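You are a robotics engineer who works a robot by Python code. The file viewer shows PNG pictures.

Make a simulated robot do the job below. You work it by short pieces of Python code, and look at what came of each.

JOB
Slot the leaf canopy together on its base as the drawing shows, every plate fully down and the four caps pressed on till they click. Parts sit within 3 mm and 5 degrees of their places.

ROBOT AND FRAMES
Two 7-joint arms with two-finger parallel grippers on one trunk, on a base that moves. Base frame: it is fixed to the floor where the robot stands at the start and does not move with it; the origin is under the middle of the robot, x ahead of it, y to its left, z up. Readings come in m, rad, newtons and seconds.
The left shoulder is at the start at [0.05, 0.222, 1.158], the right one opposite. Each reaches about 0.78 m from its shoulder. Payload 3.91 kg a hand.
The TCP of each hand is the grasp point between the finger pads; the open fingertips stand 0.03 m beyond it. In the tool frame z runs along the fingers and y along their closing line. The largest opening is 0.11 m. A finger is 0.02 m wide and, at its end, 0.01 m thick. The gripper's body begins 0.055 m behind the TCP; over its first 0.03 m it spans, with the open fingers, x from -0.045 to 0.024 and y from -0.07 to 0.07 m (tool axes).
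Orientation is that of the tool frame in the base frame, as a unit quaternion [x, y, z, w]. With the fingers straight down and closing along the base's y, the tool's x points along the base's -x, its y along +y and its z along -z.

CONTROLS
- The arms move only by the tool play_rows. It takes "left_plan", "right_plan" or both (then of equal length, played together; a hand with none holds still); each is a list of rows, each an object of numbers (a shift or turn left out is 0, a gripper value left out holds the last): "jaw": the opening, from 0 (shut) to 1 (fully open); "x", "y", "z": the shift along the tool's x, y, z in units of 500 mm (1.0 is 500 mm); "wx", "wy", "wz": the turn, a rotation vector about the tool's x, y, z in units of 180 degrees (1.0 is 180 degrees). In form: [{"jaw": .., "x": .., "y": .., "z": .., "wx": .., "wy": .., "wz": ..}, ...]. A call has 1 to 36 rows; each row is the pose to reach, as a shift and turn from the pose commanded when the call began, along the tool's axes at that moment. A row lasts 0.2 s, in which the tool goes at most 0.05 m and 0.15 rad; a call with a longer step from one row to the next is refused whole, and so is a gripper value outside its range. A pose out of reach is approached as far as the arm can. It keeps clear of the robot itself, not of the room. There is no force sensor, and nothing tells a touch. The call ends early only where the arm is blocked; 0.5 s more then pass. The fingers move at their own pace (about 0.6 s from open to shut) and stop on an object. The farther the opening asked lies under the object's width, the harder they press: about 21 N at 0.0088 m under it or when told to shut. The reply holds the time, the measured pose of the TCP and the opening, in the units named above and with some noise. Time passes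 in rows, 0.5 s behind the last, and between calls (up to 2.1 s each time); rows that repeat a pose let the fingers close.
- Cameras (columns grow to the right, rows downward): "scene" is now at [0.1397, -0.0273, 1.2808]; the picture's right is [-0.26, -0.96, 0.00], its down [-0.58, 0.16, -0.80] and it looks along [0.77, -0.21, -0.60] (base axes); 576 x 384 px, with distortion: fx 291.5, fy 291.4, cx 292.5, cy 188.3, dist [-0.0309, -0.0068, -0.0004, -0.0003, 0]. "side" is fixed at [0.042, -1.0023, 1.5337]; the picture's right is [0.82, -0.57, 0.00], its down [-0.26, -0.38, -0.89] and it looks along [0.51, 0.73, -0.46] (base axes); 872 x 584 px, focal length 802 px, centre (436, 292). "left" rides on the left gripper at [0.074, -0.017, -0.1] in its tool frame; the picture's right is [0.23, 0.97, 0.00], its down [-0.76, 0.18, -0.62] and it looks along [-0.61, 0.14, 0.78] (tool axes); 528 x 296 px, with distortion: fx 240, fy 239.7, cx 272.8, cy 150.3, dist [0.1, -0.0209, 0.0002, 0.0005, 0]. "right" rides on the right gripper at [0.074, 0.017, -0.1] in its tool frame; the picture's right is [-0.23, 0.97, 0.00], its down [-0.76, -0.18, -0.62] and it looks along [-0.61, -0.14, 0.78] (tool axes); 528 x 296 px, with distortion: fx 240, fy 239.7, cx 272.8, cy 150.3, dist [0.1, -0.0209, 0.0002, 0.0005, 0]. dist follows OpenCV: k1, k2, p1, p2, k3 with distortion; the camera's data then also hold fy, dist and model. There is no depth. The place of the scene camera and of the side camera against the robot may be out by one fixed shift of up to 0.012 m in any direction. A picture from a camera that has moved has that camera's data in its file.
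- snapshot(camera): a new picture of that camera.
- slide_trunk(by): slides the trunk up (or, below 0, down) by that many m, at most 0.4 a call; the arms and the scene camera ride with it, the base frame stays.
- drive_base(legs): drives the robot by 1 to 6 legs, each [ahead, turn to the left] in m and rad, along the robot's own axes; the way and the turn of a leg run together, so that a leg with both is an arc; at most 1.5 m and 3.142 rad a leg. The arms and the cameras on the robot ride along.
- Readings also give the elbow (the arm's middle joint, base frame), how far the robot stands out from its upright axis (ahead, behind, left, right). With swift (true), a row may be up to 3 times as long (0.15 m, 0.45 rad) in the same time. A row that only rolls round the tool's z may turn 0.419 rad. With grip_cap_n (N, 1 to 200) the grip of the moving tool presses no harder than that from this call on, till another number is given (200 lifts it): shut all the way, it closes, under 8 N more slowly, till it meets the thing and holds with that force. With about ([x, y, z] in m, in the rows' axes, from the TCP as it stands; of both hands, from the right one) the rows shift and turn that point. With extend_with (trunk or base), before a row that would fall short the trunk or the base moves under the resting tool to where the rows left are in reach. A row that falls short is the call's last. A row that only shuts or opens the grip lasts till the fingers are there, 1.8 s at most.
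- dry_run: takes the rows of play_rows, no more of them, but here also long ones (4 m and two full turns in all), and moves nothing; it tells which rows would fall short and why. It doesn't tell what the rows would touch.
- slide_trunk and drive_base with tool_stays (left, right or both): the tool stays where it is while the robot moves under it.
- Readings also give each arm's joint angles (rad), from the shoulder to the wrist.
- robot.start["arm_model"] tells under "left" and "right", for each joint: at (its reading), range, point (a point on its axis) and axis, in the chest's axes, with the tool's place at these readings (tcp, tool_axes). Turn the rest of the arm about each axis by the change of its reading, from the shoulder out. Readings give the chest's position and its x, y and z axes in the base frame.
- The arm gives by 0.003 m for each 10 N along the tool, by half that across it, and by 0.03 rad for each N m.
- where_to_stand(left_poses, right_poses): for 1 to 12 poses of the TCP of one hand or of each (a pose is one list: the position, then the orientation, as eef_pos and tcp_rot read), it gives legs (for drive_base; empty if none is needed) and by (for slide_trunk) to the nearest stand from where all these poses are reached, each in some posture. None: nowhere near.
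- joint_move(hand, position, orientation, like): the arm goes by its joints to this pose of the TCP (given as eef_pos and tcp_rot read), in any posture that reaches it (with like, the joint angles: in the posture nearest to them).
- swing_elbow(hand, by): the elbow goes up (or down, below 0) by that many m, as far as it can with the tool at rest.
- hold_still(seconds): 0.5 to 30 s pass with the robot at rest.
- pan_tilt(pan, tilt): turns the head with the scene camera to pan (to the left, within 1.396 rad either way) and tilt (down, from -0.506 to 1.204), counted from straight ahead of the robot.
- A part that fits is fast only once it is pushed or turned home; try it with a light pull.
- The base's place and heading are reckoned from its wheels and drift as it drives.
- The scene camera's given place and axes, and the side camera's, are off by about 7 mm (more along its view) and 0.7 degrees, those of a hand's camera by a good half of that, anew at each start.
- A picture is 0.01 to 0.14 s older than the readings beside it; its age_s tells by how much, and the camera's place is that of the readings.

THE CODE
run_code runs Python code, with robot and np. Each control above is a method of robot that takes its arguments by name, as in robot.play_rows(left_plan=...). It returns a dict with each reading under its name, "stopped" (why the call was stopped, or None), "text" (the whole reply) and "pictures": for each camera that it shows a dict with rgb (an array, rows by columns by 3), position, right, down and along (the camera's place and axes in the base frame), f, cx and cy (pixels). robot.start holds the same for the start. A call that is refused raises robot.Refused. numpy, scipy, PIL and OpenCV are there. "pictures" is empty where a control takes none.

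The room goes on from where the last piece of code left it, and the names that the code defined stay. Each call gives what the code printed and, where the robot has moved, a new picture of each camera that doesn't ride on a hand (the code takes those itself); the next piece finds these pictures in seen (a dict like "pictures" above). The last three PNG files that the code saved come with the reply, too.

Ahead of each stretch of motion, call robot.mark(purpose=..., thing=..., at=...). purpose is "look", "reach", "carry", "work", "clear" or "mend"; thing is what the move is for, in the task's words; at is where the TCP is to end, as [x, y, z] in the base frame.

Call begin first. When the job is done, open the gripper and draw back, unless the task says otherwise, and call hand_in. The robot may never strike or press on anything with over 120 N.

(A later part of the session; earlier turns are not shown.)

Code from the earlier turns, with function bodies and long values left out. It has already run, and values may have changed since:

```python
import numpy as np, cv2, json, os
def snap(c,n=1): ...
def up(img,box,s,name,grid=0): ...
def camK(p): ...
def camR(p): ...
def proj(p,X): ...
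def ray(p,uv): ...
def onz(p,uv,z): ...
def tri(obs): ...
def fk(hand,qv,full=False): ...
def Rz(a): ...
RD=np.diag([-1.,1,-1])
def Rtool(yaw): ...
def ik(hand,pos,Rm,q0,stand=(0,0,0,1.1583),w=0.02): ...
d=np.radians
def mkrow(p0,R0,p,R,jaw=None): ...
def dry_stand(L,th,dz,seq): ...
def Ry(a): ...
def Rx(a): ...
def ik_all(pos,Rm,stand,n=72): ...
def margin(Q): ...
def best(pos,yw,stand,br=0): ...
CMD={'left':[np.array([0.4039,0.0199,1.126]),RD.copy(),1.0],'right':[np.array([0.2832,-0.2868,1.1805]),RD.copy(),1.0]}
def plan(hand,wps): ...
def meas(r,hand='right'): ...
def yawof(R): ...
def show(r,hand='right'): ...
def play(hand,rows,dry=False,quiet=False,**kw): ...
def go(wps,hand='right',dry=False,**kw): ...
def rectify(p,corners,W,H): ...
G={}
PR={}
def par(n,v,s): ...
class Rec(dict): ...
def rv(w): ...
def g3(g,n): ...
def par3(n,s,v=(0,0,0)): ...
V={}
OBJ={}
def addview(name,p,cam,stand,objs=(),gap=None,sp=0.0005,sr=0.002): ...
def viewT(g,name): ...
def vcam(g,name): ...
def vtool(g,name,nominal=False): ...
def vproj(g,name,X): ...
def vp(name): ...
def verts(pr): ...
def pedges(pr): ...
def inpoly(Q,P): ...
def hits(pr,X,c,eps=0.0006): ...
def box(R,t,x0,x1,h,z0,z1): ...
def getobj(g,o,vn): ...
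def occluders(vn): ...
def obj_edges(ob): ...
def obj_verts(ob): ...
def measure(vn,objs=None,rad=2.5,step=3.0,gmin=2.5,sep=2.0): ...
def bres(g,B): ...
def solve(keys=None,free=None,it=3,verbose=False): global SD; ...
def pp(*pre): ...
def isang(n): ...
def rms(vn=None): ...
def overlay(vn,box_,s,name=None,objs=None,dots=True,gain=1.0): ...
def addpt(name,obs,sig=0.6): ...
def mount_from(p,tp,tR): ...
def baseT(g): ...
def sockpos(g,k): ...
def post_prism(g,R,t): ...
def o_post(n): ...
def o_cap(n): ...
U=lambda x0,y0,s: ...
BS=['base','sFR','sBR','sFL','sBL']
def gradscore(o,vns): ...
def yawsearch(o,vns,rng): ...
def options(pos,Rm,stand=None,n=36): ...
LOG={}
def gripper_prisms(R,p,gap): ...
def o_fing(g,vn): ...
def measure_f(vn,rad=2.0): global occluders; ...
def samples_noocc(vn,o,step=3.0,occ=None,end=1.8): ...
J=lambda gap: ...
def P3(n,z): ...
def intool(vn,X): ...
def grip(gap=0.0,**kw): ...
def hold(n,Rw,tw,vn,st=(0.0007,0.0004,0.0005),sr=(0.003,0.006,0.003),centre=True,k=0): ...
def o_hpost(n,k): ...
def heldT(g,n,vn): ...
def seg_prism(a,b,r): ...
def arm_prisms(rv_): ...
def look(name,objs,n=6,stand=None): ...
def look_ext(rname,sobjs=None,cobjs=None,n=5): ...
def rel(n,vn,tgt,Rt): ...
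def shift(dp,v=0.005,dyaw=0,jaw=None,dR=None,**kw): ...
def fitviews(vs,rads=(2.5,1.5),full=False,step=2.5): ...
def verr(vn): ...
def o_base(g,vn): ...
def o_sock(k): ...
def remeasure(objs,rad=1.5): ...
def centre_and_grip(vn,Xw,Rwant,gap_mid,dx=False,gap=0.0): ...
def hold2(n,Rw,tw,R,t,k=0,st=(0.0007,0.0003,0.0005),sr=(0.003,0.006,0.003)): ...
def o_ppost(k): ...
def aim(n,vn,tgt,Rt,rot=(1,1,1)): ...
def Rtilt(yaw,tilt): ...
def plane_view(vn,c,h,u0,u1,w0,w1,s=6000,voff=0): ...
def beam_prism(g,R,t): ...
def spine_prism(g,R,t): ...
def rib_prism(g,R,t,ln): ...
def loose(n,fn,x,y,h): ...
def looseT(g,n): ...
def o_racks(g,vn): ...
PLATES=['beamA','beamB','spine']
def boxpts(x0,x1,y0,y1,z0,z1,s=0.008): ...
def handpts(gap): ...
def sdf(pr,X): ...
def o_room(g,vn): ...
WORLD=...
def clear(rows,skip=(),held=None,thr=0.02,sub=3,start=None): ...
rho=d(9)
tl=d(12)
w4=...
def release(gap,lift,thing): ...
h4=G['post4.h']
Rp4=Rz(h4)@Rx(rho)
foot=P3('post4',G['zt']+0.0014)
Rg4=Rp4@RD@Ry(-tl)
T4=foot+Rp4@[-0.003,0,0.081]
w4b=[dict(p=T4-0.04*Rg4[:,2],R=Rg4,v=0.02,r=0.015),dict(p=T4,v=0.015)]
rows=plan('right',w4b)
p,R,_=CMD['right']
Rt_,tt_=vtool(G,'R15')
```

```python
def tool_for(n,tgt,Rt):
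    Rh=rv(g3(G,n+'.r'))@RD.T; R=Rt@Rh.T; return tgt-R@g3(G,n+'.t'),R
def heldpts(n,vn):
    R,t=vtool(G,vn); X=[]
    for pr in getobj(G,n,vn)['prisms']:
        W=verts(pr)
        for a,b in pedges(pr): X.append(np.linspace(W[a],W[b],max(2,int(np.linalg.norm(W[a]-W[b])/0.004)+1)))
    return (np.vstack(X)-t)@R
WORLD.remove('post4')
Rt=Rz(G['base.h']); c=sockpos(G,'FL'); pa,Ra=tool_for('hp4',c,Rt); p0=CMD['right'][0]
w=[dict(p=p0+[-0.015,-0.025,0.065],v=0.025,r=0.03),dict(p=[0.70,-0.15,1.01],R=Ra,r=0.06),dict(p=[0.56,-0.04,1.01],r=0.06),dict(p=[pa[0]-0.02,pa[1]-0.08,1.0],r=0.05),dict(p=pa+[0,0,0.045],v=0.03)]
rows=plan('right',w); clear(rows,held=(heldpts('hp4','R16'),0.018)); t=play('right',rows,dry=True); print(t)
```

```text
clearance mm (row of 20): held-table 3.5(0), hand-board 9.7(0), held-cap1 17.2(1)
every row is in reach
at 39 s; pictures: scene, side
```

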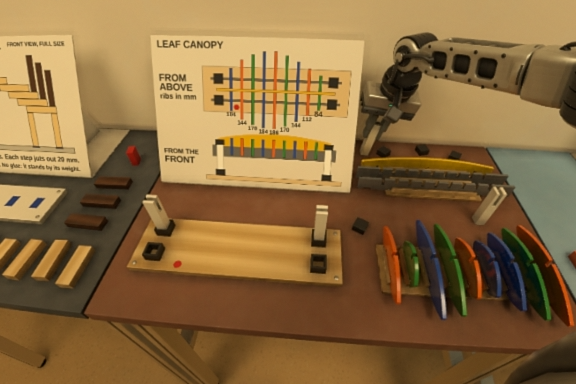

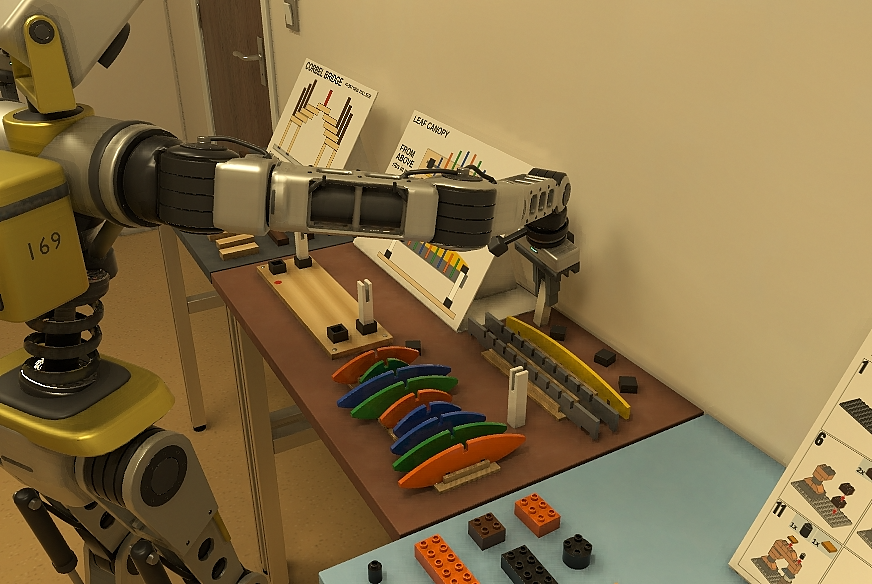

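```python
w=[dict(p=p0+[-0.015,-0.025,0.07],v=0.025,r=0.03),dict(p=[0.70,-0.10,1.01],R=Ra,r=0.08),dict(p=[pa[0],pa[1]-0.05,1.0],r=0.04),dict(p=pa+[0,0,0.045],v=0.03)]
rows=plan('right',w); res=clear(rows,held=(heldpts('hp4','R16'),0.018)); t=play('right',rows,dry=True); print(t)
assert 'every' in t and min(v[0] for k,v in res.items() if v[1]>1 or True)>0.002
robot.mark(purpose='carry',thing='post',at=pa.tolist())
r=play('right',rows)
look('R17',['hp4','qBL']+BS)
vs=['R17']+look_ext('R17',['hp4','qBR','qBL']+BS,['hp4','qBR','qBL']+BS)
fitviews(vs,(3,2)); fitviews(vs,(1.5,),full=True)
pp('hp4','base.','qBR','qBL'); [rms(v) for v in vs]; verr('R17')
c=sockpos(G,'FL'); Rt=Rz(G['base.h']); rel('hp4','R17',c,Rt)
overlay('R17',(150,0,400,220),5,'a.png',gain=1.3);
```

```text
clearance mm (row of 18): held-table 3.5(0), hand-board 9.6(0), held-cap1 17.7(1)
every row is in reach
t=42.7 p=[0.5774 0.3072 0.9866] err_mm=[ 0.1  0.8 -0.3] yaw=-5.41 roterr_deg=[ 0.18 -0.11  0.11] gap=0.0175 q=[1.461, 0.007, -1.574, 1.274, -1.873, 1.597, -1.286] chest=[0.1714, 0.0414, 1.2191] stopped=None
R17 pic-cmd mm [-0.46 -0.36  0.36] deg [ 0.01 -0.06 -0.04]
hp4.tx=12.40(0.14)  hp4.ty=0.23(0.08)  hp4.tz=79.84(0.36)  hp4.rx=-0.35(0.12)  hp4.ry=11.84(0.10)  hp4.rz=-0.30(0.21)
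base.x=594.72(0.17)  base.y=160.22(0.17)  base.h=-5.14(0.03)  base.T=11.35(0.07)  base.W=54.76(0.04)  base.L=184.53(0.11)  base.e=0.92(0.05)
qBR.tx=0.36(0.14)  qBR.ty=0.37(0.17)  qBR.tz=0.38(0.19)  qBR.rx=-0.11(0.16)  qBR.ry=-0.19(0.13)  qBR.rz=0.13(0.30)
qBL.tx=0.02(0.19)  qBL.ty=0.08(0.19)  qBL.tz=0.67(0.33)  qBL.rx=0.08(0.26)  qBL.ry=-0.03(0.20)  qBL.rz=0.06(0.39)
R17/hp4:91:0.16  R17/qBL:2:0.12  R17/base:323:0.06  R17/sFR:5:0.09  R17/sBR:55:0.09  R17/sFL:85:0.15  R17/sBL:10:0.15
S17/hp4:30:0.14  S17/qBR:67:0.15  S17/qBL:59:0.15  S17/base:191:0.07  S17/sFR:16:0.05  S17/sBR:17:0.08  S17/sFL:13:0.06  S17/sBL:12:0.07
C17/hp4:31:0.11  C17/qBR:35:0.11  C17/qBL:46:0.14  C17/base:255:0.12  C17/sFR:15:0.07  C17/sBR:12:0.08  C17/sFL:16:0.11  C17/sBL:13:0.08
R17 fit-cmd mm [-0.62 -0.37 -0.42] deg [ 0.03 -0.01  0.01]
hp4 rel mm [-0.8  -0.45 44.76] deg [ 0.04 -0.04 -0.05]
at 43 s; pictures: scene, side, a.png
```

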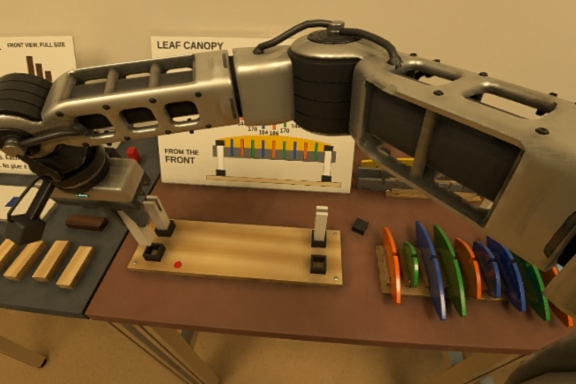

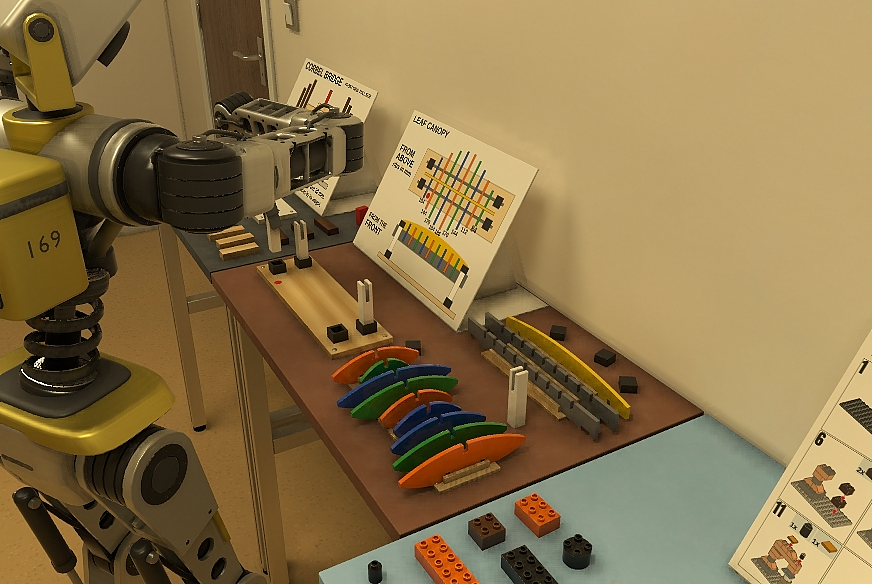

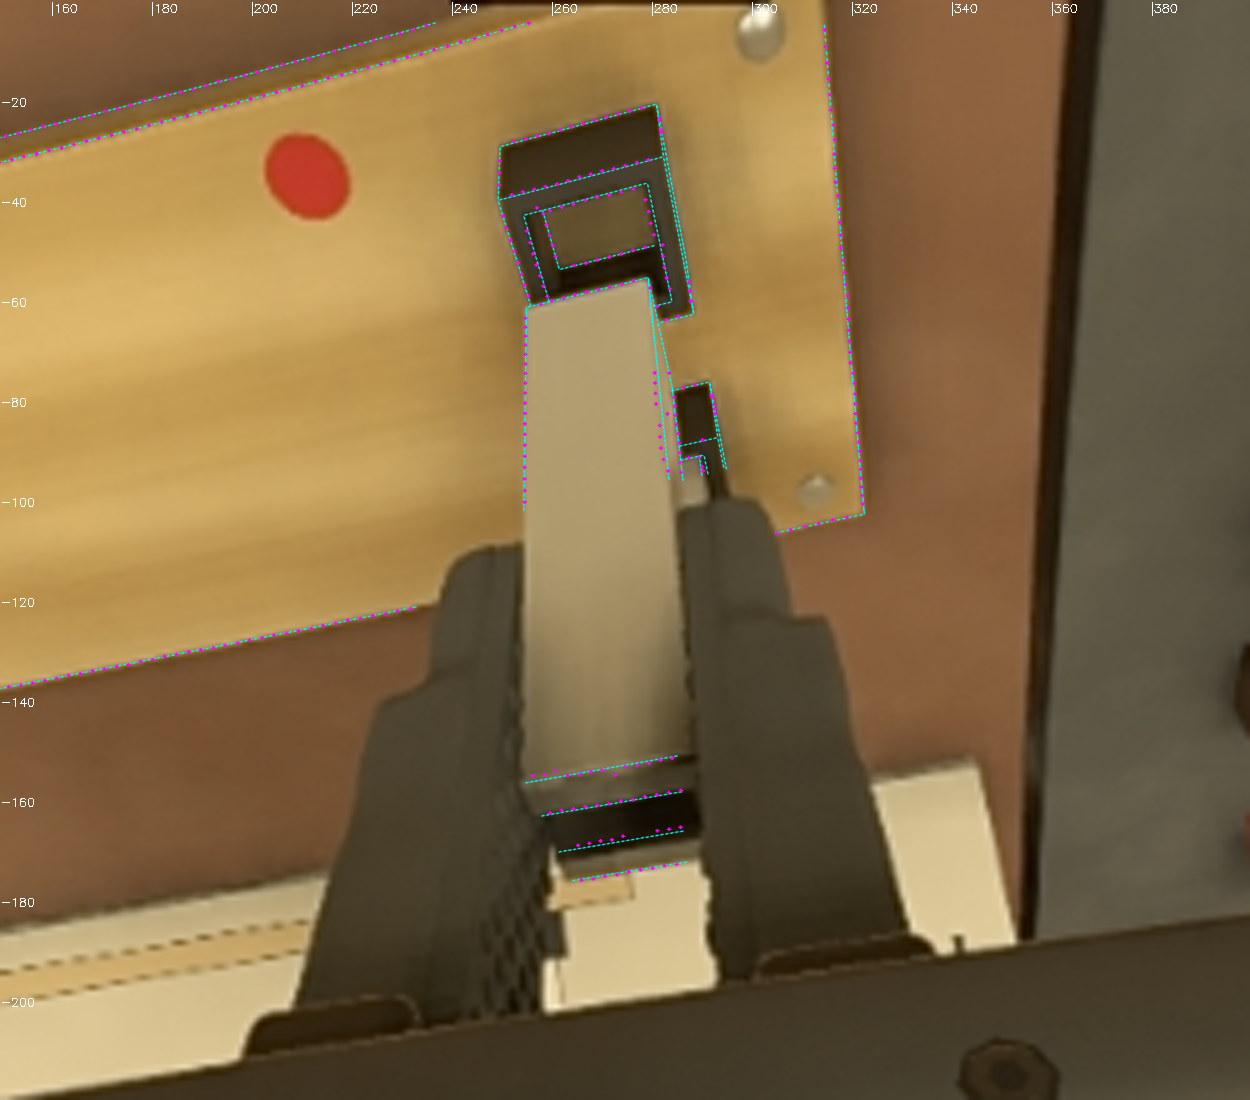

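```python
VI=[18]
def nv():
    VI[0]+=1; return f'R{VI[0]}'
def aim2(n,vn,tgt,Rt,k=0.7,rot=(1,1,1)):
    pa,Ra=aim(n,vn,tgt,Rt,rot); e=vtool(G,vn)[1]-LOG[vn]['cmd'][0]
    return pa+(1-k)*e,Ra
def seat_post(n,vn,key,Rt,objs):
    c=sockpos(G,key); pa,Ra=aim2(n,vn,c,Rt)
    go([dict(p=pa+[0,0,0.024],R=Ra,v=0.012,r=0.002),dict(p=pa+[0,0,0.013],v=0.006)])
    v=nv(); look(v,[n]+objs); PR[v+'.tz']=(0,0.001); fitviews([v]); verr(v); e,w=rel(n,v,c,Rt)
    assert abs(e[2]-0.013)<0.002 and np.hypot(*e[:2])<0.0012
    pa,Ra=aim2(n,v,c,Rt,rot=(0,0,0))
    robot.mark(purpose='work',thing='post',at=pa.tolist())
    go([dict(p=pa+[0,0,-0.003],v=0.007)])
    v=nv(); look(v,[n]+objs); PR[v+'.tz']=(0,0.002); fitviews([v]); verr(v); rel(n,v,c,Rt); return v
v=seat_post('hp4','R17','FL',Rt,BS+['qBL'])
overlay(v,(150,0,400,220),5,'a.png',gain=1.3);
```

```text
t=44.0 p=[0.5772 0.3059 0.9555] err_mm=[-0.8 -0.8  0.5] yaw=-5.41 roterr_deg=[ 0.21 -0.15  0.06] gap=0.0175 q=[1.408, 0.002, -1.614, 1.248, -1.911, 1.539, -1.288] chest=[0.1715, 0.0414, 1.2191] stopped=None
R19 pic-cmd mm [-0.22 -0.69 -1.25] deg [ 0.15 -0.14 -0.08]
R19 fit-cmd mm [-0.44 -0.61 -1.25] deg [ 0.11 -0.08 -0.02]
hp4 rel mm [ 0.12 -0.25 12.  ] deg [ 0.1  -0.05  0.02]
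t=45.0 p=[0.5775 0.3063 0.9431] err_mm=[-0.3 -0.5  3.5] yaw=-5.51 roterr_deg=[ 0.1  -0.26 -0.06] gap=0.0175 q=[1.389, -0.005, -1.63, 1.234, -1.927, 1.518, -1.286] chest=[0.1712, 0.0411, 1.2192] stopped=None
R20 pic-cmd mm [-0.15 -1.31  2.7 ] deg [ 0.22 -0.33 -0.17]
R20 fit-cmd mm [-0.52 -0.71  2.78] deg [ 0.17 -0.16 -0.07]
hp4 rel mm [-0.07 -0.21  0.62] deg [ 0.2  -0.1  -0.08]
at 45 s; pictures: scene, side, a.png
```

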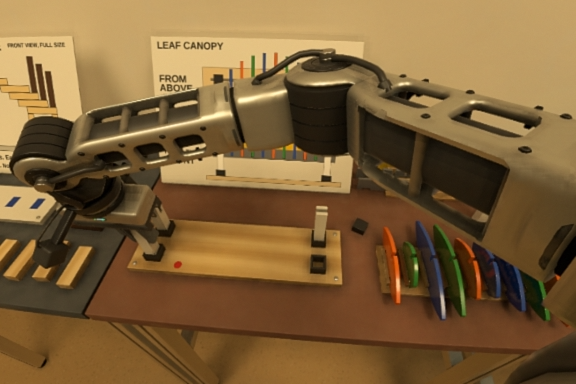

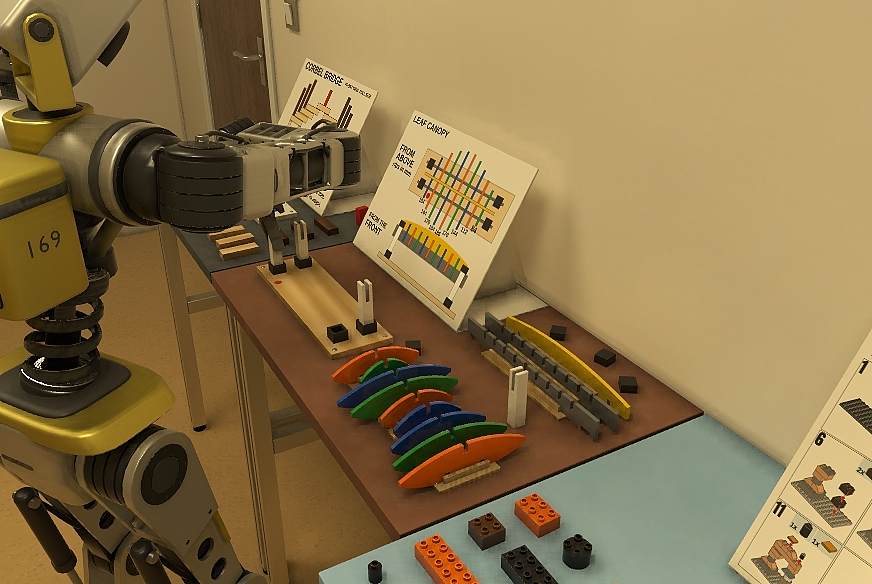

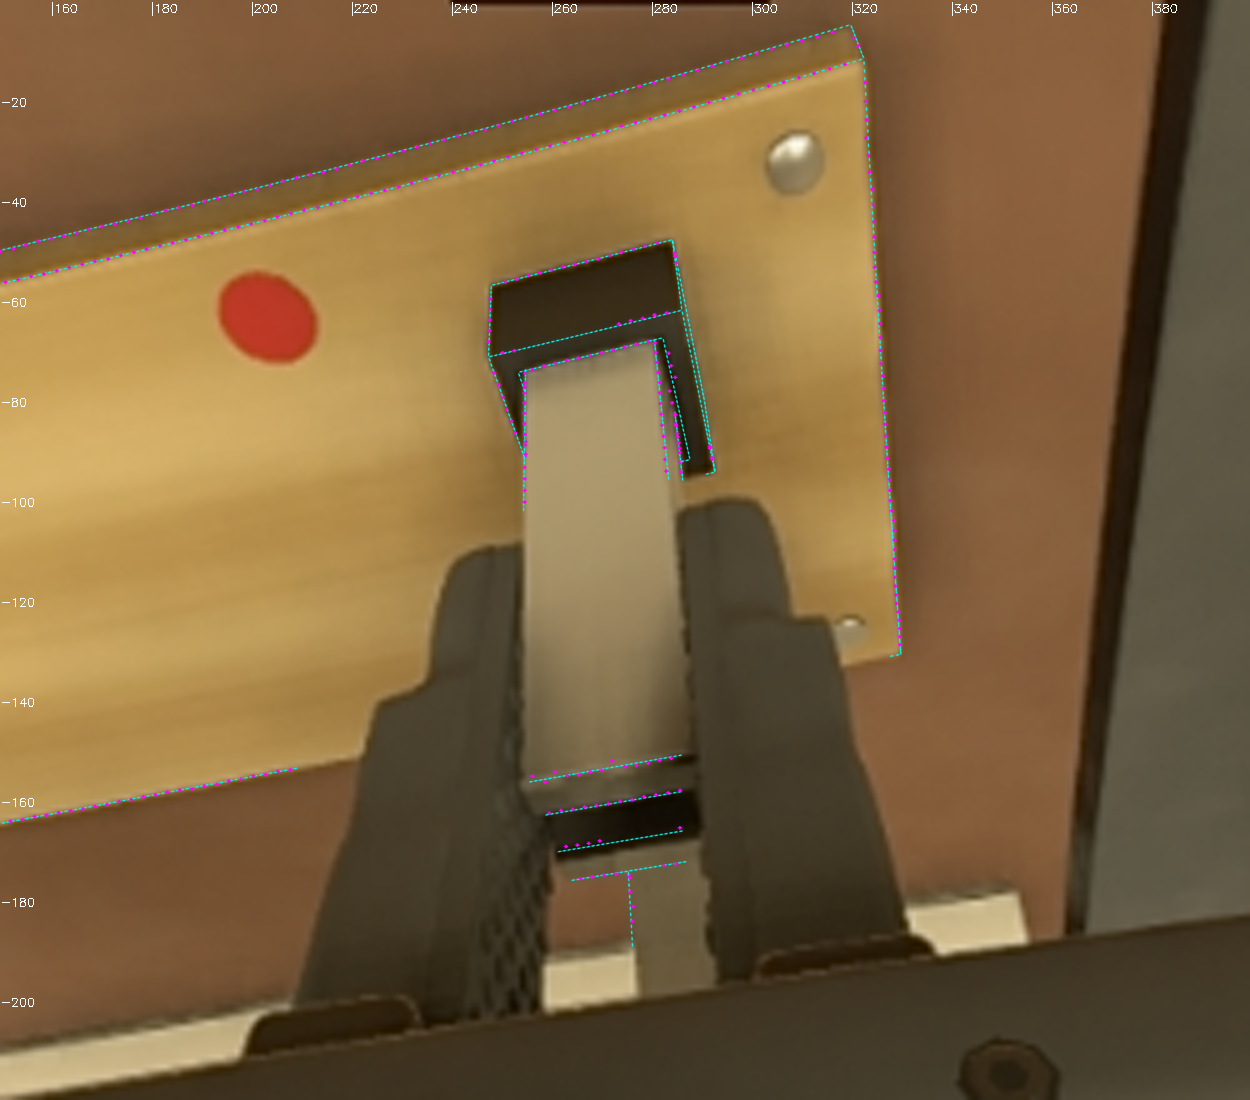

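```python
WORLD.append('qFL')
r=release(0.036,0.003,'post'); p0=CMD['right'][0]
zg=G['zt']+0.088-0.012; Rg=Rtool(G['post3.h'])
w=[dict(p=[p0[0]-0.005,p0[1],1.01],v=0.03,r=0.025),dict(p=P3('post3',1.005),R=Rg,jaw=J(0.04),r=0.03),dict(p=P3('post3',zg),v=0.025)]
rows=plan('right',w); res=clear(rows); t=play('right',rows,dry=True); print(t)
assert 'every' in t and min(v[0] for v in res.values())>0.004
robot.mark(purpose='reach',thing='post',at=P3('post3',zg).tolist())
r=play('right',rows)
v=nv(); look(v,['post3','beamA','beamB','rib6','rib7','rib8','racks']); fitviews([v],full=True); pp('post3','beamA','beamB'); verr(v); rms(v)
print('post bottom in tool',intool(v,P3('post3',G['zt']))*1000)
overlay(v,(0,0,528,296),2.6,'a.png',gain=1.3);
```

```text
t=45.6 p=[0.5769 0.3061 0.9422] err_mm=[-0.9 -0.7 -0.4] yaw=-5.50 roterr_deg=[ 0.12  0.1  -0.06] gap=0.0358 q=[1.389, 0.0, -1.627, 1.237, -1.92, 1.518, -1.288] chest=[0.1713, 0.0413, 1.219] stopped=None
clearance mm (row of 20): hand-qFL 8.4(0), hand-post3 11.0(17)
every row is in reach
t=50.1 p=[ 0.6578 -0.3144  0.9266] err_mm=[-0.1 -1.4  0.9] yaw=-95.27 roterr_deg=[ 0.08 -0.08  0.08] gap=0.0389 q=[1.239, 1.82, -1.653, 1.791, -1.578, 1.157, -1.021] chest=[0.1708, 0.041, 1.2152] stopped=None
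R21 pic-cmd mm [ 0.61 -1.67  0.54] deg [ 0.11 -0.11  0.08]
post3.x=657.85(0.24)  post3.y=-313.08(0.24)  post3.h=-95.03(0.17)
beamA.x=734.88(0.23)  beamA.y=-243.52(0.22)  beamA.h=-95.17(0.04)  beamA.rx=-0.27(0.19)
beamB.x=768.70(0.24)  beamB.y=-246.61(0.22)  beamB.h=-95.17(0.04)  beamB.rx=-0.31(0.19)
R21 fit-cmd mm [ 0.83 -1.1   0.93] deg [ 0.22 -0.15  0.09]
R21/post3:129:0.25  R21/beamA:195:0.19  R21/beamB:253:0.17  R21/rib6:177:0.27  R21/rib7:150:0.10  R21/rib8:83:0.09
post bottom in tool [ 0.5866 -1.159  76.8194]
at 50 s; pictures: scene, side, a.png
```

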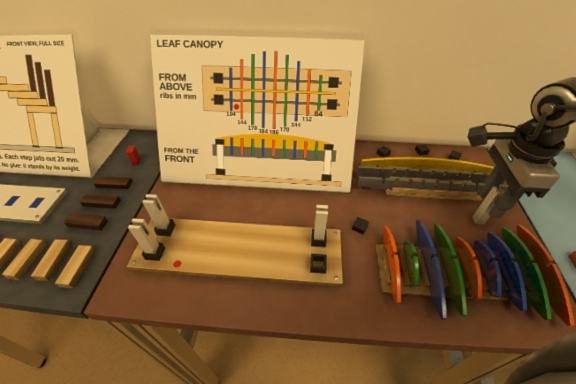

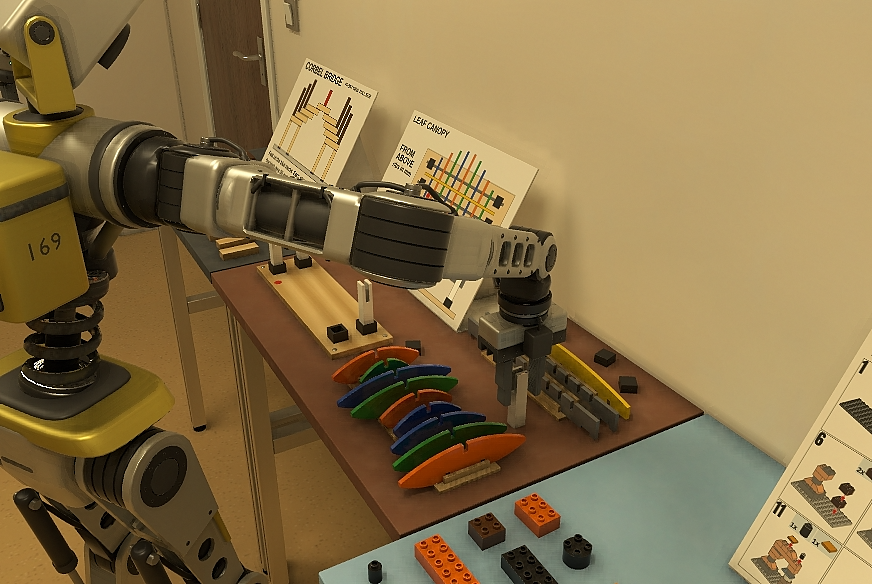

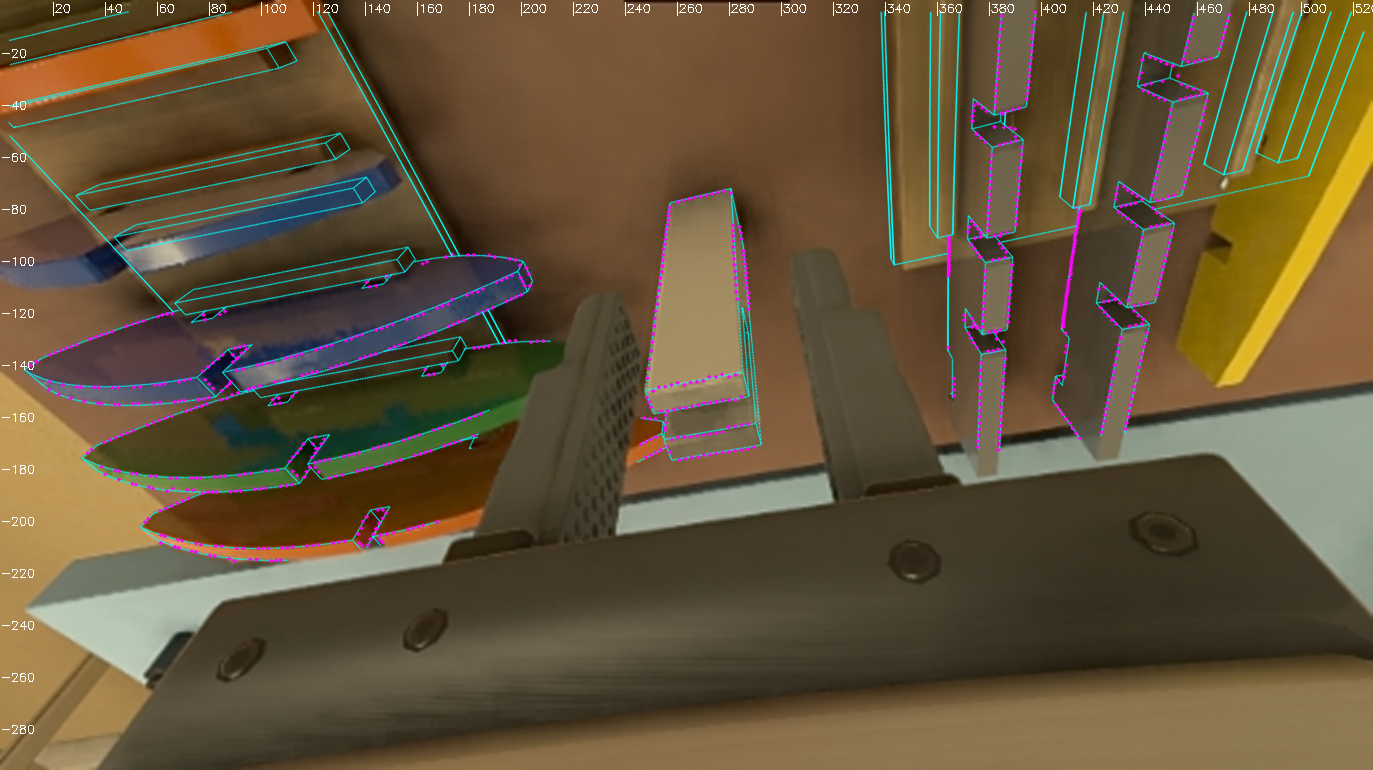

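```python
def centre_and_grip(vn,Xw,Rwant,gap_mid,dx=False,gap=0.0,k=0.8):
    R,t=vtool(G,vn); e=R.T@(Xw-t); p,Rc,j=CMD['right']
    dyaw=d(yawof(Rwant)-yawof(R)); dyaw=(dyaw+np.pi)%(2*np.pi)-np.pi
    dp=R@[e[0] if dx else 0,e[1],0]; dp[2]=0
    print('corr mm',np.round(dp*1000,2),'deg',round(np.degrees(dyaw),2))
    q=(p+k*dp,Rz(dyaw)@Rc)
    return play('right',[(*q,J(gap_mid)),(*q,J(gap)),(*q,J(gap))]),Rz(dyaw)@R,t+dp
r,Rt_,tt_=centre_and_grip(v,P3('post3',0.925),Rtool(G['post3.h']),0.03)
hold2('hp3',Rz(G['post3.h']),P3('post3',G['zt']),Rt_,tt_,k=0,st=(0.001,0.0005,0.0005)); OBJ['hp3']=o_hpost('hp3',0)
v=nv(); look(v,['hp3']); fitviews([v]); pp('hp3'); rms(v)
assert abs(G['hp3.tz']-0.0768)<0.002
WORLD.remove('post3')
Rt=Rz(G['base.h']); c=sockpos(G,'FR'); pa,Ra=tool_for('hp3',c,Rt); p0=CMD['right'][0]
w=[dict(p=p0+[0.003,0,0.09],v=0.03,r=0.03),dict(p=[pa[0],pa[1]-0.03,1.015],R=Ra,r=0.03),dict(p=pa+[0,0,0.042],v=0.025)]
rows=plan('right',w); res=clear(rows,held=(heldpts('hp3',v),0.018)); t=play('right',rows,dry=True); print(t)
assert 'every' in t and min(v_[0] for k,v_ in res.items() if k[1]!='table')>0.008
robot.mark(purpose='carry',thing='post',at=pa.tolist())
r=play('right',rows)
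v=nv(); look(v,['hp3','qBR','cap0']+BS)
vs=[v]+look_ext(v,['hp3','qBR','qBL','qFL']+BS,['hp3','qBR','qBL','qFL']+BS)
fitviews(vs,(3,2)); fitviews(vs,(1.5,),full=True)
pp('hp3','base.','qBR','qBL','qFL'); [rms(v_) for v_ in vs]; verr(v)
c=sockpos(G,'FR'); Rt=Rz(G['base.h']); rel('hp3',v,c,Rt)
overlay(v,(150,0,400,220),5,'a.png',gain=1.3);
```

```text
corr mm [-0.98  0.09  0.  ] deg 0.22
t=51.0 p=[ 0.658  -0.3127  0.9257] err_mm=[0.9 0.2 0. ] yaw=-95.27 roterr_deg=[ 0.07 -0.25 -0.14] gap=0.0177 q=[1.237, 1.822, -1.653, 1.798, -1.581, 1.154, -1.016] chest=[0.1707, 0.0411, 1.2152] stopped=None
hp3 in hand [ 0.59 -0.17 76.82] [ 0.13 -0.23 -0.  ]
R22 pic-cmd mm [-0.54 -0.83 -0.14] deg [ 0.03 -0.3  -0.26]
hp3.tx=-0.28(0.14)  hp3.ty=-0.43(0.09)  hp3.tz=76.56(0.29)  hp3.rx=-0.03(0.14)  hp3.ry=-0.48(0.10)  hp3.rz=-0.04(0.16)
R22/hp3:82:0.21
clearance mm (row of 18): held-table 3.9(0)
every row is in reach
Traceback (most recent call last):
  File "code46", line 17, in <module>
    assert 'every' in t and min(v_[0] for k,v_ in res.items() if k[1]!='table')>0.008
                            ~~~^^^^^^^^^^^^^^^^^^^^^^^^^^^^^^^^^^^^^^^^^^^^^^^^
ValueError: min() iterable argument is empty
at 51 s; pictures: scene, side
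```

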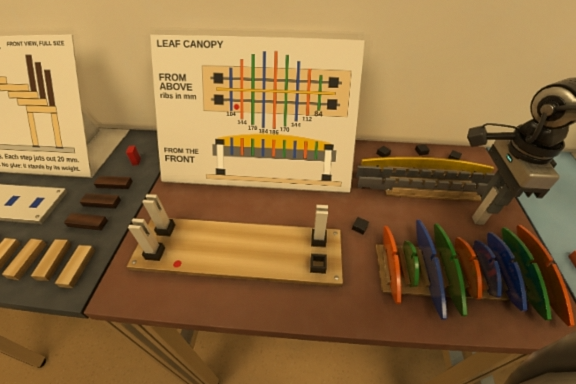

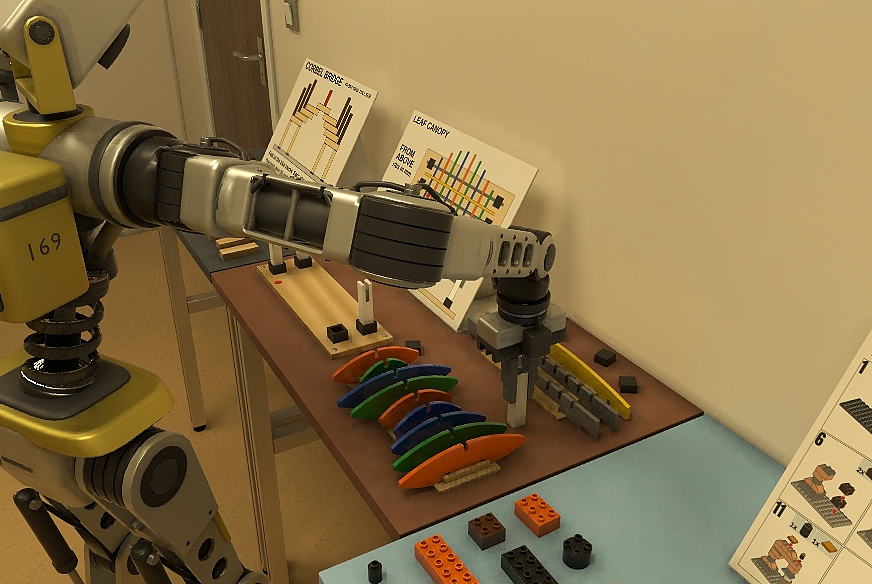

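```python
def run(w,purpose,thing,at=None,held=None,skip=(),minc=0.003,ignore=(),**kw):
    rows=plan('right',w); res=clear(rows,skip=skip,held=held); t=play('right',rows,dry=True)
    bad=[(k,v_) for k,v_ in res.items() if v_[0]<minc and k[1] not in ignore]
    if 'every' not in t or bad: raise RuntimeError(t+str(bad))
    robot.mark(purpose=purpose,thing=thing,at=[float(x) for x in (at if at is not None else rows[-1][0])])
    return play('right',rows,**kw)
r=run(w,'carry','post',pa,held=(heldpts('hp3',v),0.018),ignore=('table',))
v=nv(); look(v,['hp3','qBR','cap0']+BS)
vs=[v]+look_ext(v,['hp3','qBR','qBL','qFL']+BS,['hp3','qBR','qBL','qFL']+BS)
fitviews(vs,(3,2)); fitviews(vs,(1.5,),full=True)
pp('hp3','base.','qBR','qBL','qFL'); [rms(v_) for v_ in vs]; verr(v)
c=sockpos(G,'FR'); Rt=Rz(G['base.h']); rel('hp3',v,c,Rt)
overlay(v,(150,0,400,220),5,'a.png',gain=1.3);
```

```text
clearance mm (row of 18): held-table 3.9(0)
t=55.0 p=[0.5561 0.02   0.978 ] err_mm=[-0.3  0.4 -1.6] yaw=-5.04 roterr_deg=[0.01 0.21 0.14] gap=0.0177 q=[1.306, 1.026, -1.47, 2.262, -1.745, 1.559, -1.335] chest=[0.1702, 0.0414, 1.2197] stopped=None
R23 pic-cmd mm [-0.36 -0.54  0.09] deg [0.02 0.26 0.06]
hp3.tx=-0.08(0.14)  hp3.ty=-0.28(0.08)  hp3.tz=76.35(0.30)  hp3.rx=0.01(0.12)  hp3.ry=-0.63(0.07)  hp3.rz=-0.03(0.14)
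base.x=594.76(0.15)  base.y=160.18(0.15)  base.h=-5.15(0.03)  base.T=11.25(0.06)  base.W=54.75(0.03)  base.L=184.57(0.10)  base.e=0.89(0.04)
qBR.tx=0.38(0.13)  qBR.ty=0.36(0.17)  qBR.tz=0.48(0.16)  qBR.rx=-0.04(0.15)  qBR.ry=-0.26(0.12)  qBR.rz=0.10(0.27)
qBL.tx=-0.03(0.17)  qBL.ty=0.06(0.18)  qBL.tz=1.17(0.19)  qBL.rx=-0.01(0.16)  qBL.ry=0.08(0.17)  qBL.rz=0.03(0.36)
qFL.tx=-0.08(0.20)  qFL.ty=-0.05(0.25)  qFL.tz=0.24(0.46)  qFL.rx=-0.02(0.29)  qFL.ry=-0.01(0.27)  qFL.rz=0.32(0.44)
R23/hp3:81:0.20  R23/qBR:11:0.20  R23/base:253:0.05  R23/sFR:54:0.19
S23/hp3:42:0.20  S23/qBR:68:0.17  S23/qBL:9:0.26  S23/qFL:16:0.16  S23/base:174:0.08  S23/sFR:16:0.04  S23/sBR:17:0.09  S23/sFL:14:0.04  S23/sBL:11:0.07
C23/qBL:53:0.09  C23/qFL:57:0.10  C23/base:218:0.12  C23/sFR:14:0.11  C23/sFL:14:0.09  C23/sBL:13:0.09
R23 fit-cmd mm [-0.95 -0.58 -0.28] deg [0.03 0.25 0.15]
hp3 rel mm [-1.45 -0.53 42.13] deg [-0.02  0.09  0.14]
at 55 s; pictures: scene, side, a.png
```

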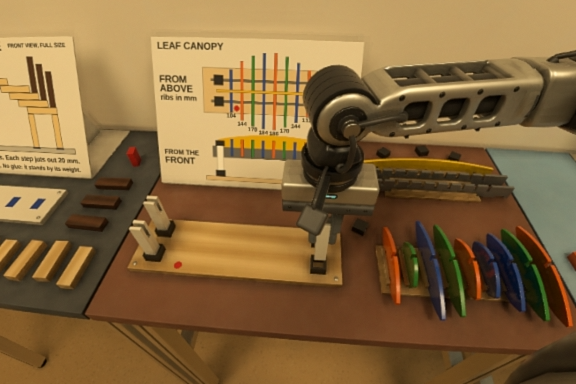

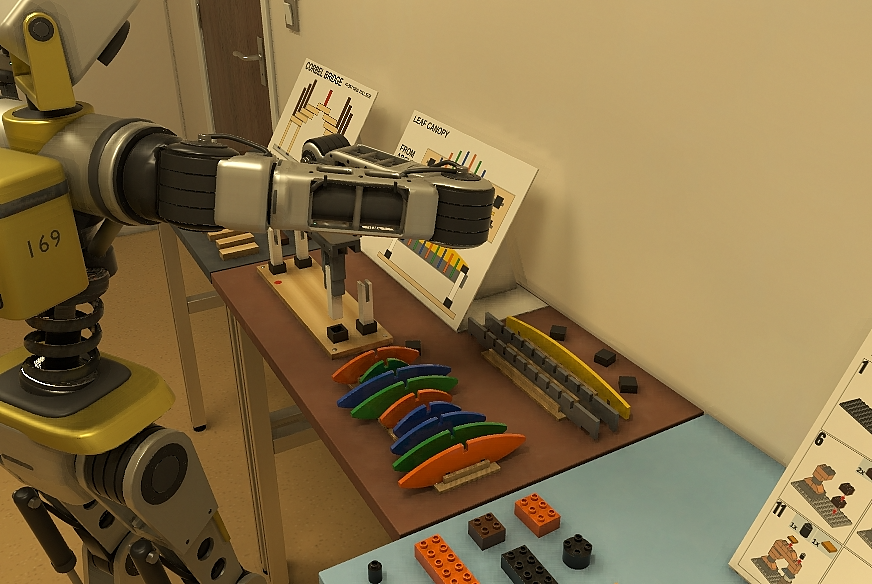

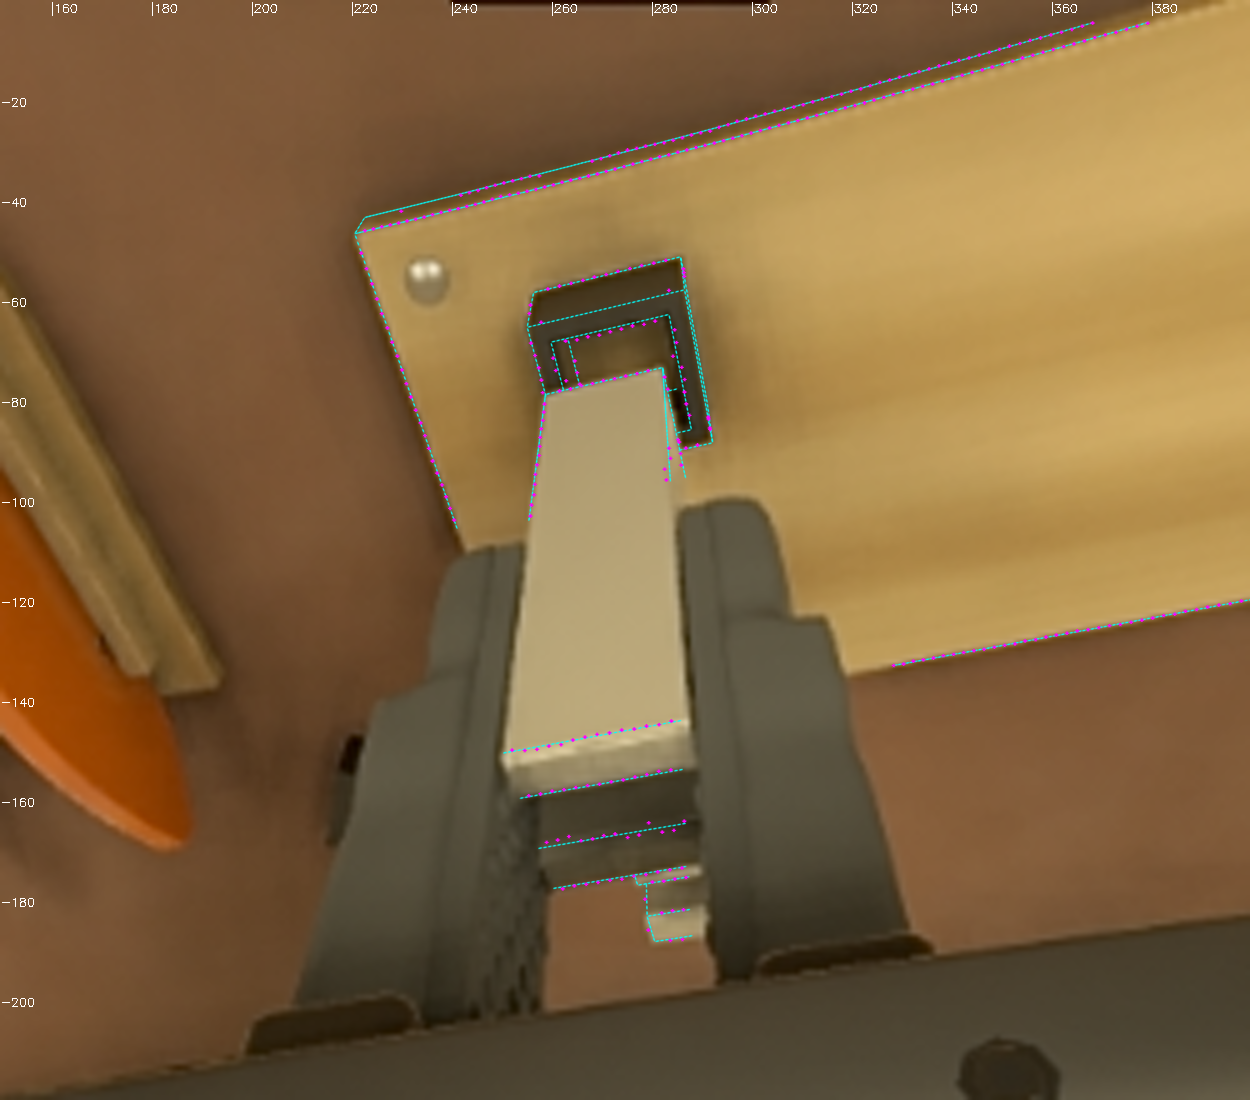

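```python
v=seat_post('hp3',v,'FR',Rt,BS+['qBR'])
overlay(v,(150,0,400,220),5,'a.png',gain=1.3);
```

```text
t=56.3 p=[0.5569 0.0192 0.9505] err_mm=[-0.5 -0.6  0.1] yaw=-5.04 roterr_deg=[0.11 0.19 0.28] gap=0.0177 q=[1.243, 1.019, -1.508, 2.232, -1.829, 1.503, -1.346] chest=[0.1701, 0.0415, 1.2196] stopped=None
R24 pic-cmd mm [-0.65 -1.07 -2.15] deg [0.12 0.28 0.1 ]
R24 fit-cmd mm [-0.83 -0.36 -0.16] deg [0.05 0.26 0.25]
hp3 rel mm [-0.2   0.09 13.12] deg [ 0.02 -0.03  0.13]
t=57.3 p=[0.5565 0.0204 0.9388] err_mm=[-0.9  0.8  4.6] yaw=-4.93 roterr_deg=[-0.12  0.08  0.39] gap=0.0177 q=[1.216, 1.012, -1.524, 2.218, -1.866, 1.48, -1.349] chest=[0.1698, 0.0419, 1.219] stopped=None
R25 pic-cmd mm [-0.71  0.03  4.07] deg [0.01 0.18 0.15]
R25 fit-cmd mm [-1.05 -0.17  4.11] deg [-0.01  0.12  0.25]
hp3 rel mm [-0.28 -0.    1.28] deg [-0.04 -0.2   0.16]
at 57 s; pictures: scene, side, a.png
```

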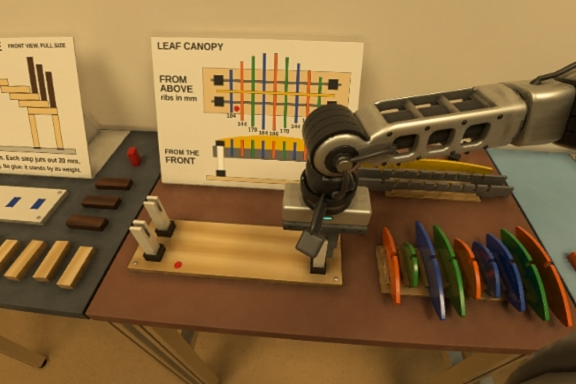

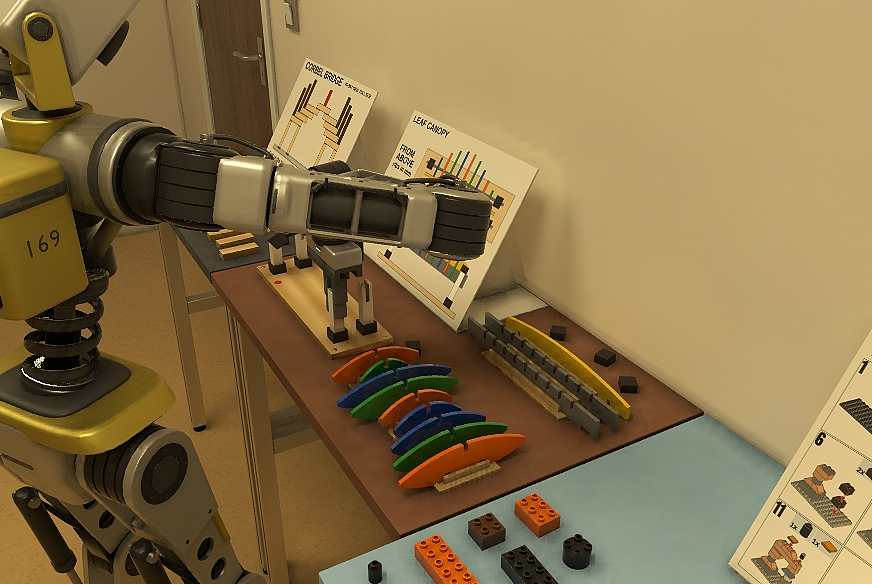

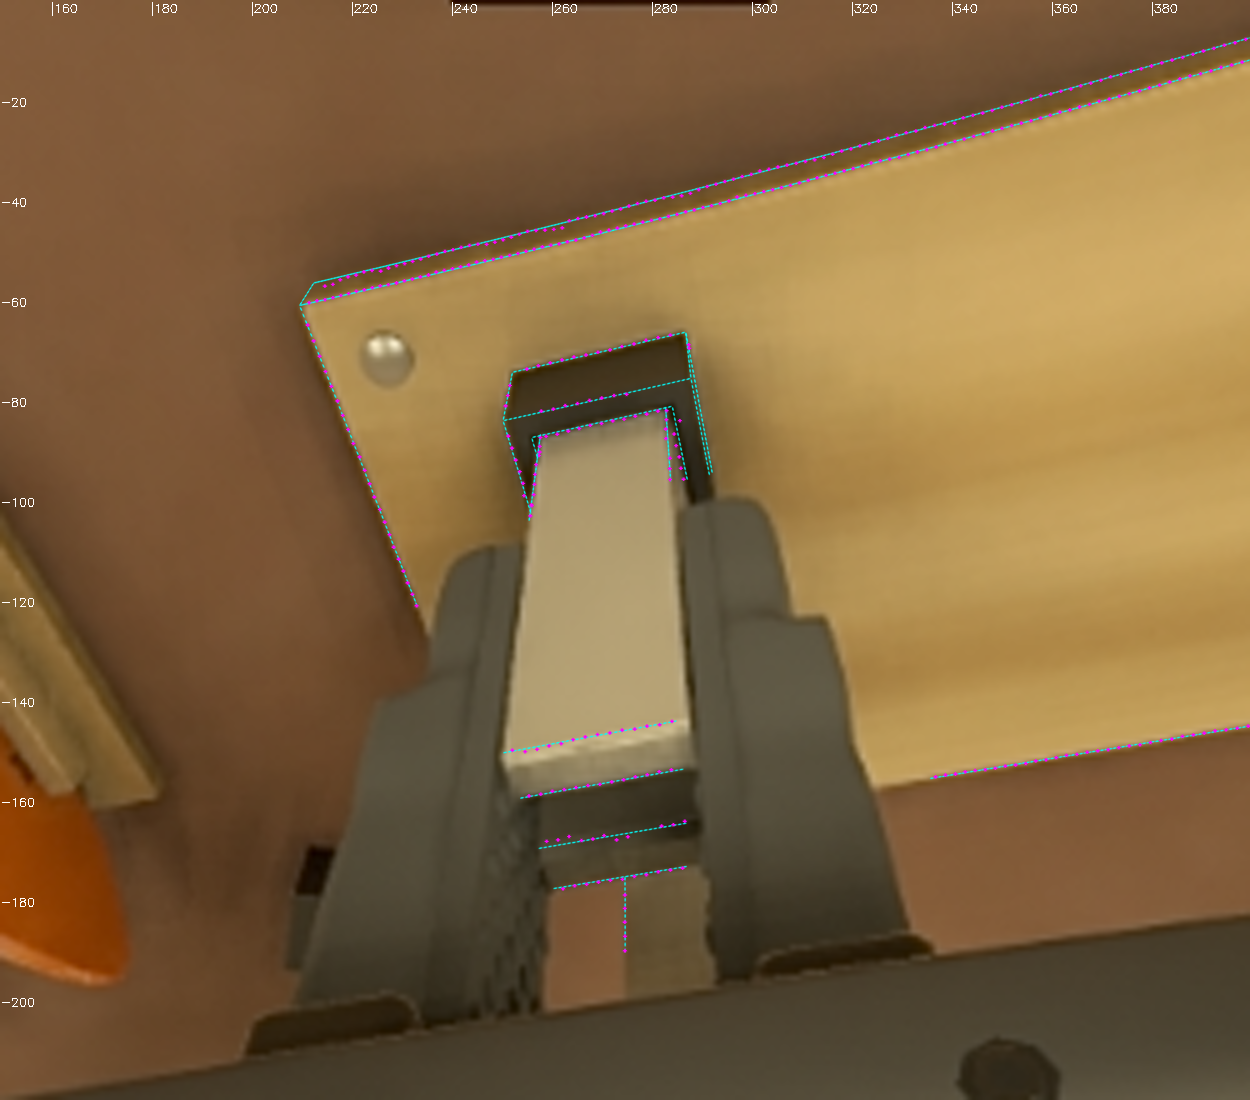

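```python
WORLD.append('qFR')
r=release(0.036,0.004,'post'); p0=CMD['right'][0]
zb=G['zt']+G['rack.z']+0.030+0.012
Rg=Rtool(G['beamA.h'])
w=[dict(p=[p0[0],p0[1],1.01],v=0.03,r=0.025),dict(p=P3('beamA',0.985)+[0,0.01,0],R=Rg,jaw=J(0.022),r=0.03),dict(p=P3('beamA',zb+0.035),v=0.03)]
r=run(w,'reach','grey beam',P3('beamA',zb))
v=nv(); look(v,PLATES+['racks','cap2','cap3']); vs=[v]+look_ext(v,['qBR','qBL','qFL','qFR']+BS,['qBR','qBL','qFL','qFR']+BS)
fitviews(vs,full=True); pp('beam','spine','pl.','rack','q'); verr(v); rms(v)
print('beam in tool',intool(v,looseT(G,'beamA')[1])*1000)
overlay(v,(100,0,450,220),4,'a.png',gain=1.3);
```

```text
t=58.0 p=[0.5562 0.0195 0.9378] err_mm=[-1.2 -0.1 -0.4] yaw=-5.27 roterr_deg=[-0.01  0.08  0.05] gap=0.0356 q=[1.216, 1.012, -1.524, 2.218, -1.864, 1.482, -1.346] chest=[0.1699, 0.0408, 1.2191] stopped=None
clearance mm (row of 17): hand-qFR 8.4(0), hand-beamA 19.0(16)
t=62.0 p=[ 0.7345 -0.2438  0.9309] err_mm=[-0.4 -0.3 -1. ] yaw=-95.27 roterr_deg=[-0.17 -0.15 -0.09] gap=0.0218 q=[1.157, 1.508, -1.445, 1.58, -1.604, 1.286, -0.913] chest=[0.1714, 0.0415, 1.2161] stopped=None
R26 pic-cmd mm [ 0.21 -0.26 -2.49] deg [-0.1  -0.08 -0.21]
beam.L=163.90(0.14)  beam.H=30.01(0.11)  beam.d=13.57(0.11)  beam.n=5.09(0.22)  beam.nw=9.52(0.37)  beamA.x=734.74(0.20)  beamA.y=-243.49(0.19)  beamA.h=-95.17(0.03)  beamA.rx=-0.35(0.11)  beamB.x=768.93(0.20)  beamB.y=-246.61(0.20)  beamB.h=-95.20(0.03)  beamB.rx=0.34(0.11)
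spine.x=802.77(0.23)  spine.y=-249.61(0.25)  spine.h=-95.14(0.04)  spine.rx=0.20(0.19)
pl.t=3.05(0.01)  pl.s=3.30(0.03)
rack.z=5.17(0.12)
qBR.tx=0.41(0.12)  qBR.ty=0.39(0.16)  qBR.tz=0.54(0.14)  qBR.rx=0.03(0.13)  qBR.ry=-0.31(0.11)  qBR.rz=0.12(0.25)  qBL.tx=-0.01(0.17)  qBL.ty=0.05(0.17)  qBL.tz=1.08(0.19)  qBL.rx=0.03(0.16)  qBL.ry=0.02(0.16)  qBL.rz=-0.01(0.35)  qFL.tx=-0.05(0.19)  qFL.ty=-0.07(0.23)  qFL.tz=0.31(0.44)  qFL.rx=0.02(0.27)  qFL.ry=-0.07(0.25)  qFL.rz=0.41(0.39)  qFR.tx=-0.04(0.19)  qFR.ty=0.01(0.22)  qFR.tz=0.08(0.28)  qFR.rx=0.11(0.26)  qFR.ry=-0.20(0.18)  qFR.rz=-0.14(0.42)
R26 fit-cmd mm [ 0.9  -0.25 -0.45] deg [-0.32  0.01 -0.16]
R26/beamA:192:0.13  R26/beamB:130:0.14  R26/spine:132:0.16  R26/cap2:108:0.22  R26/cap3:69:0.12
beam in tool [ 0.587  -1.1153 76.8597]
at 62 s; pictures: scene, side, a.png
```

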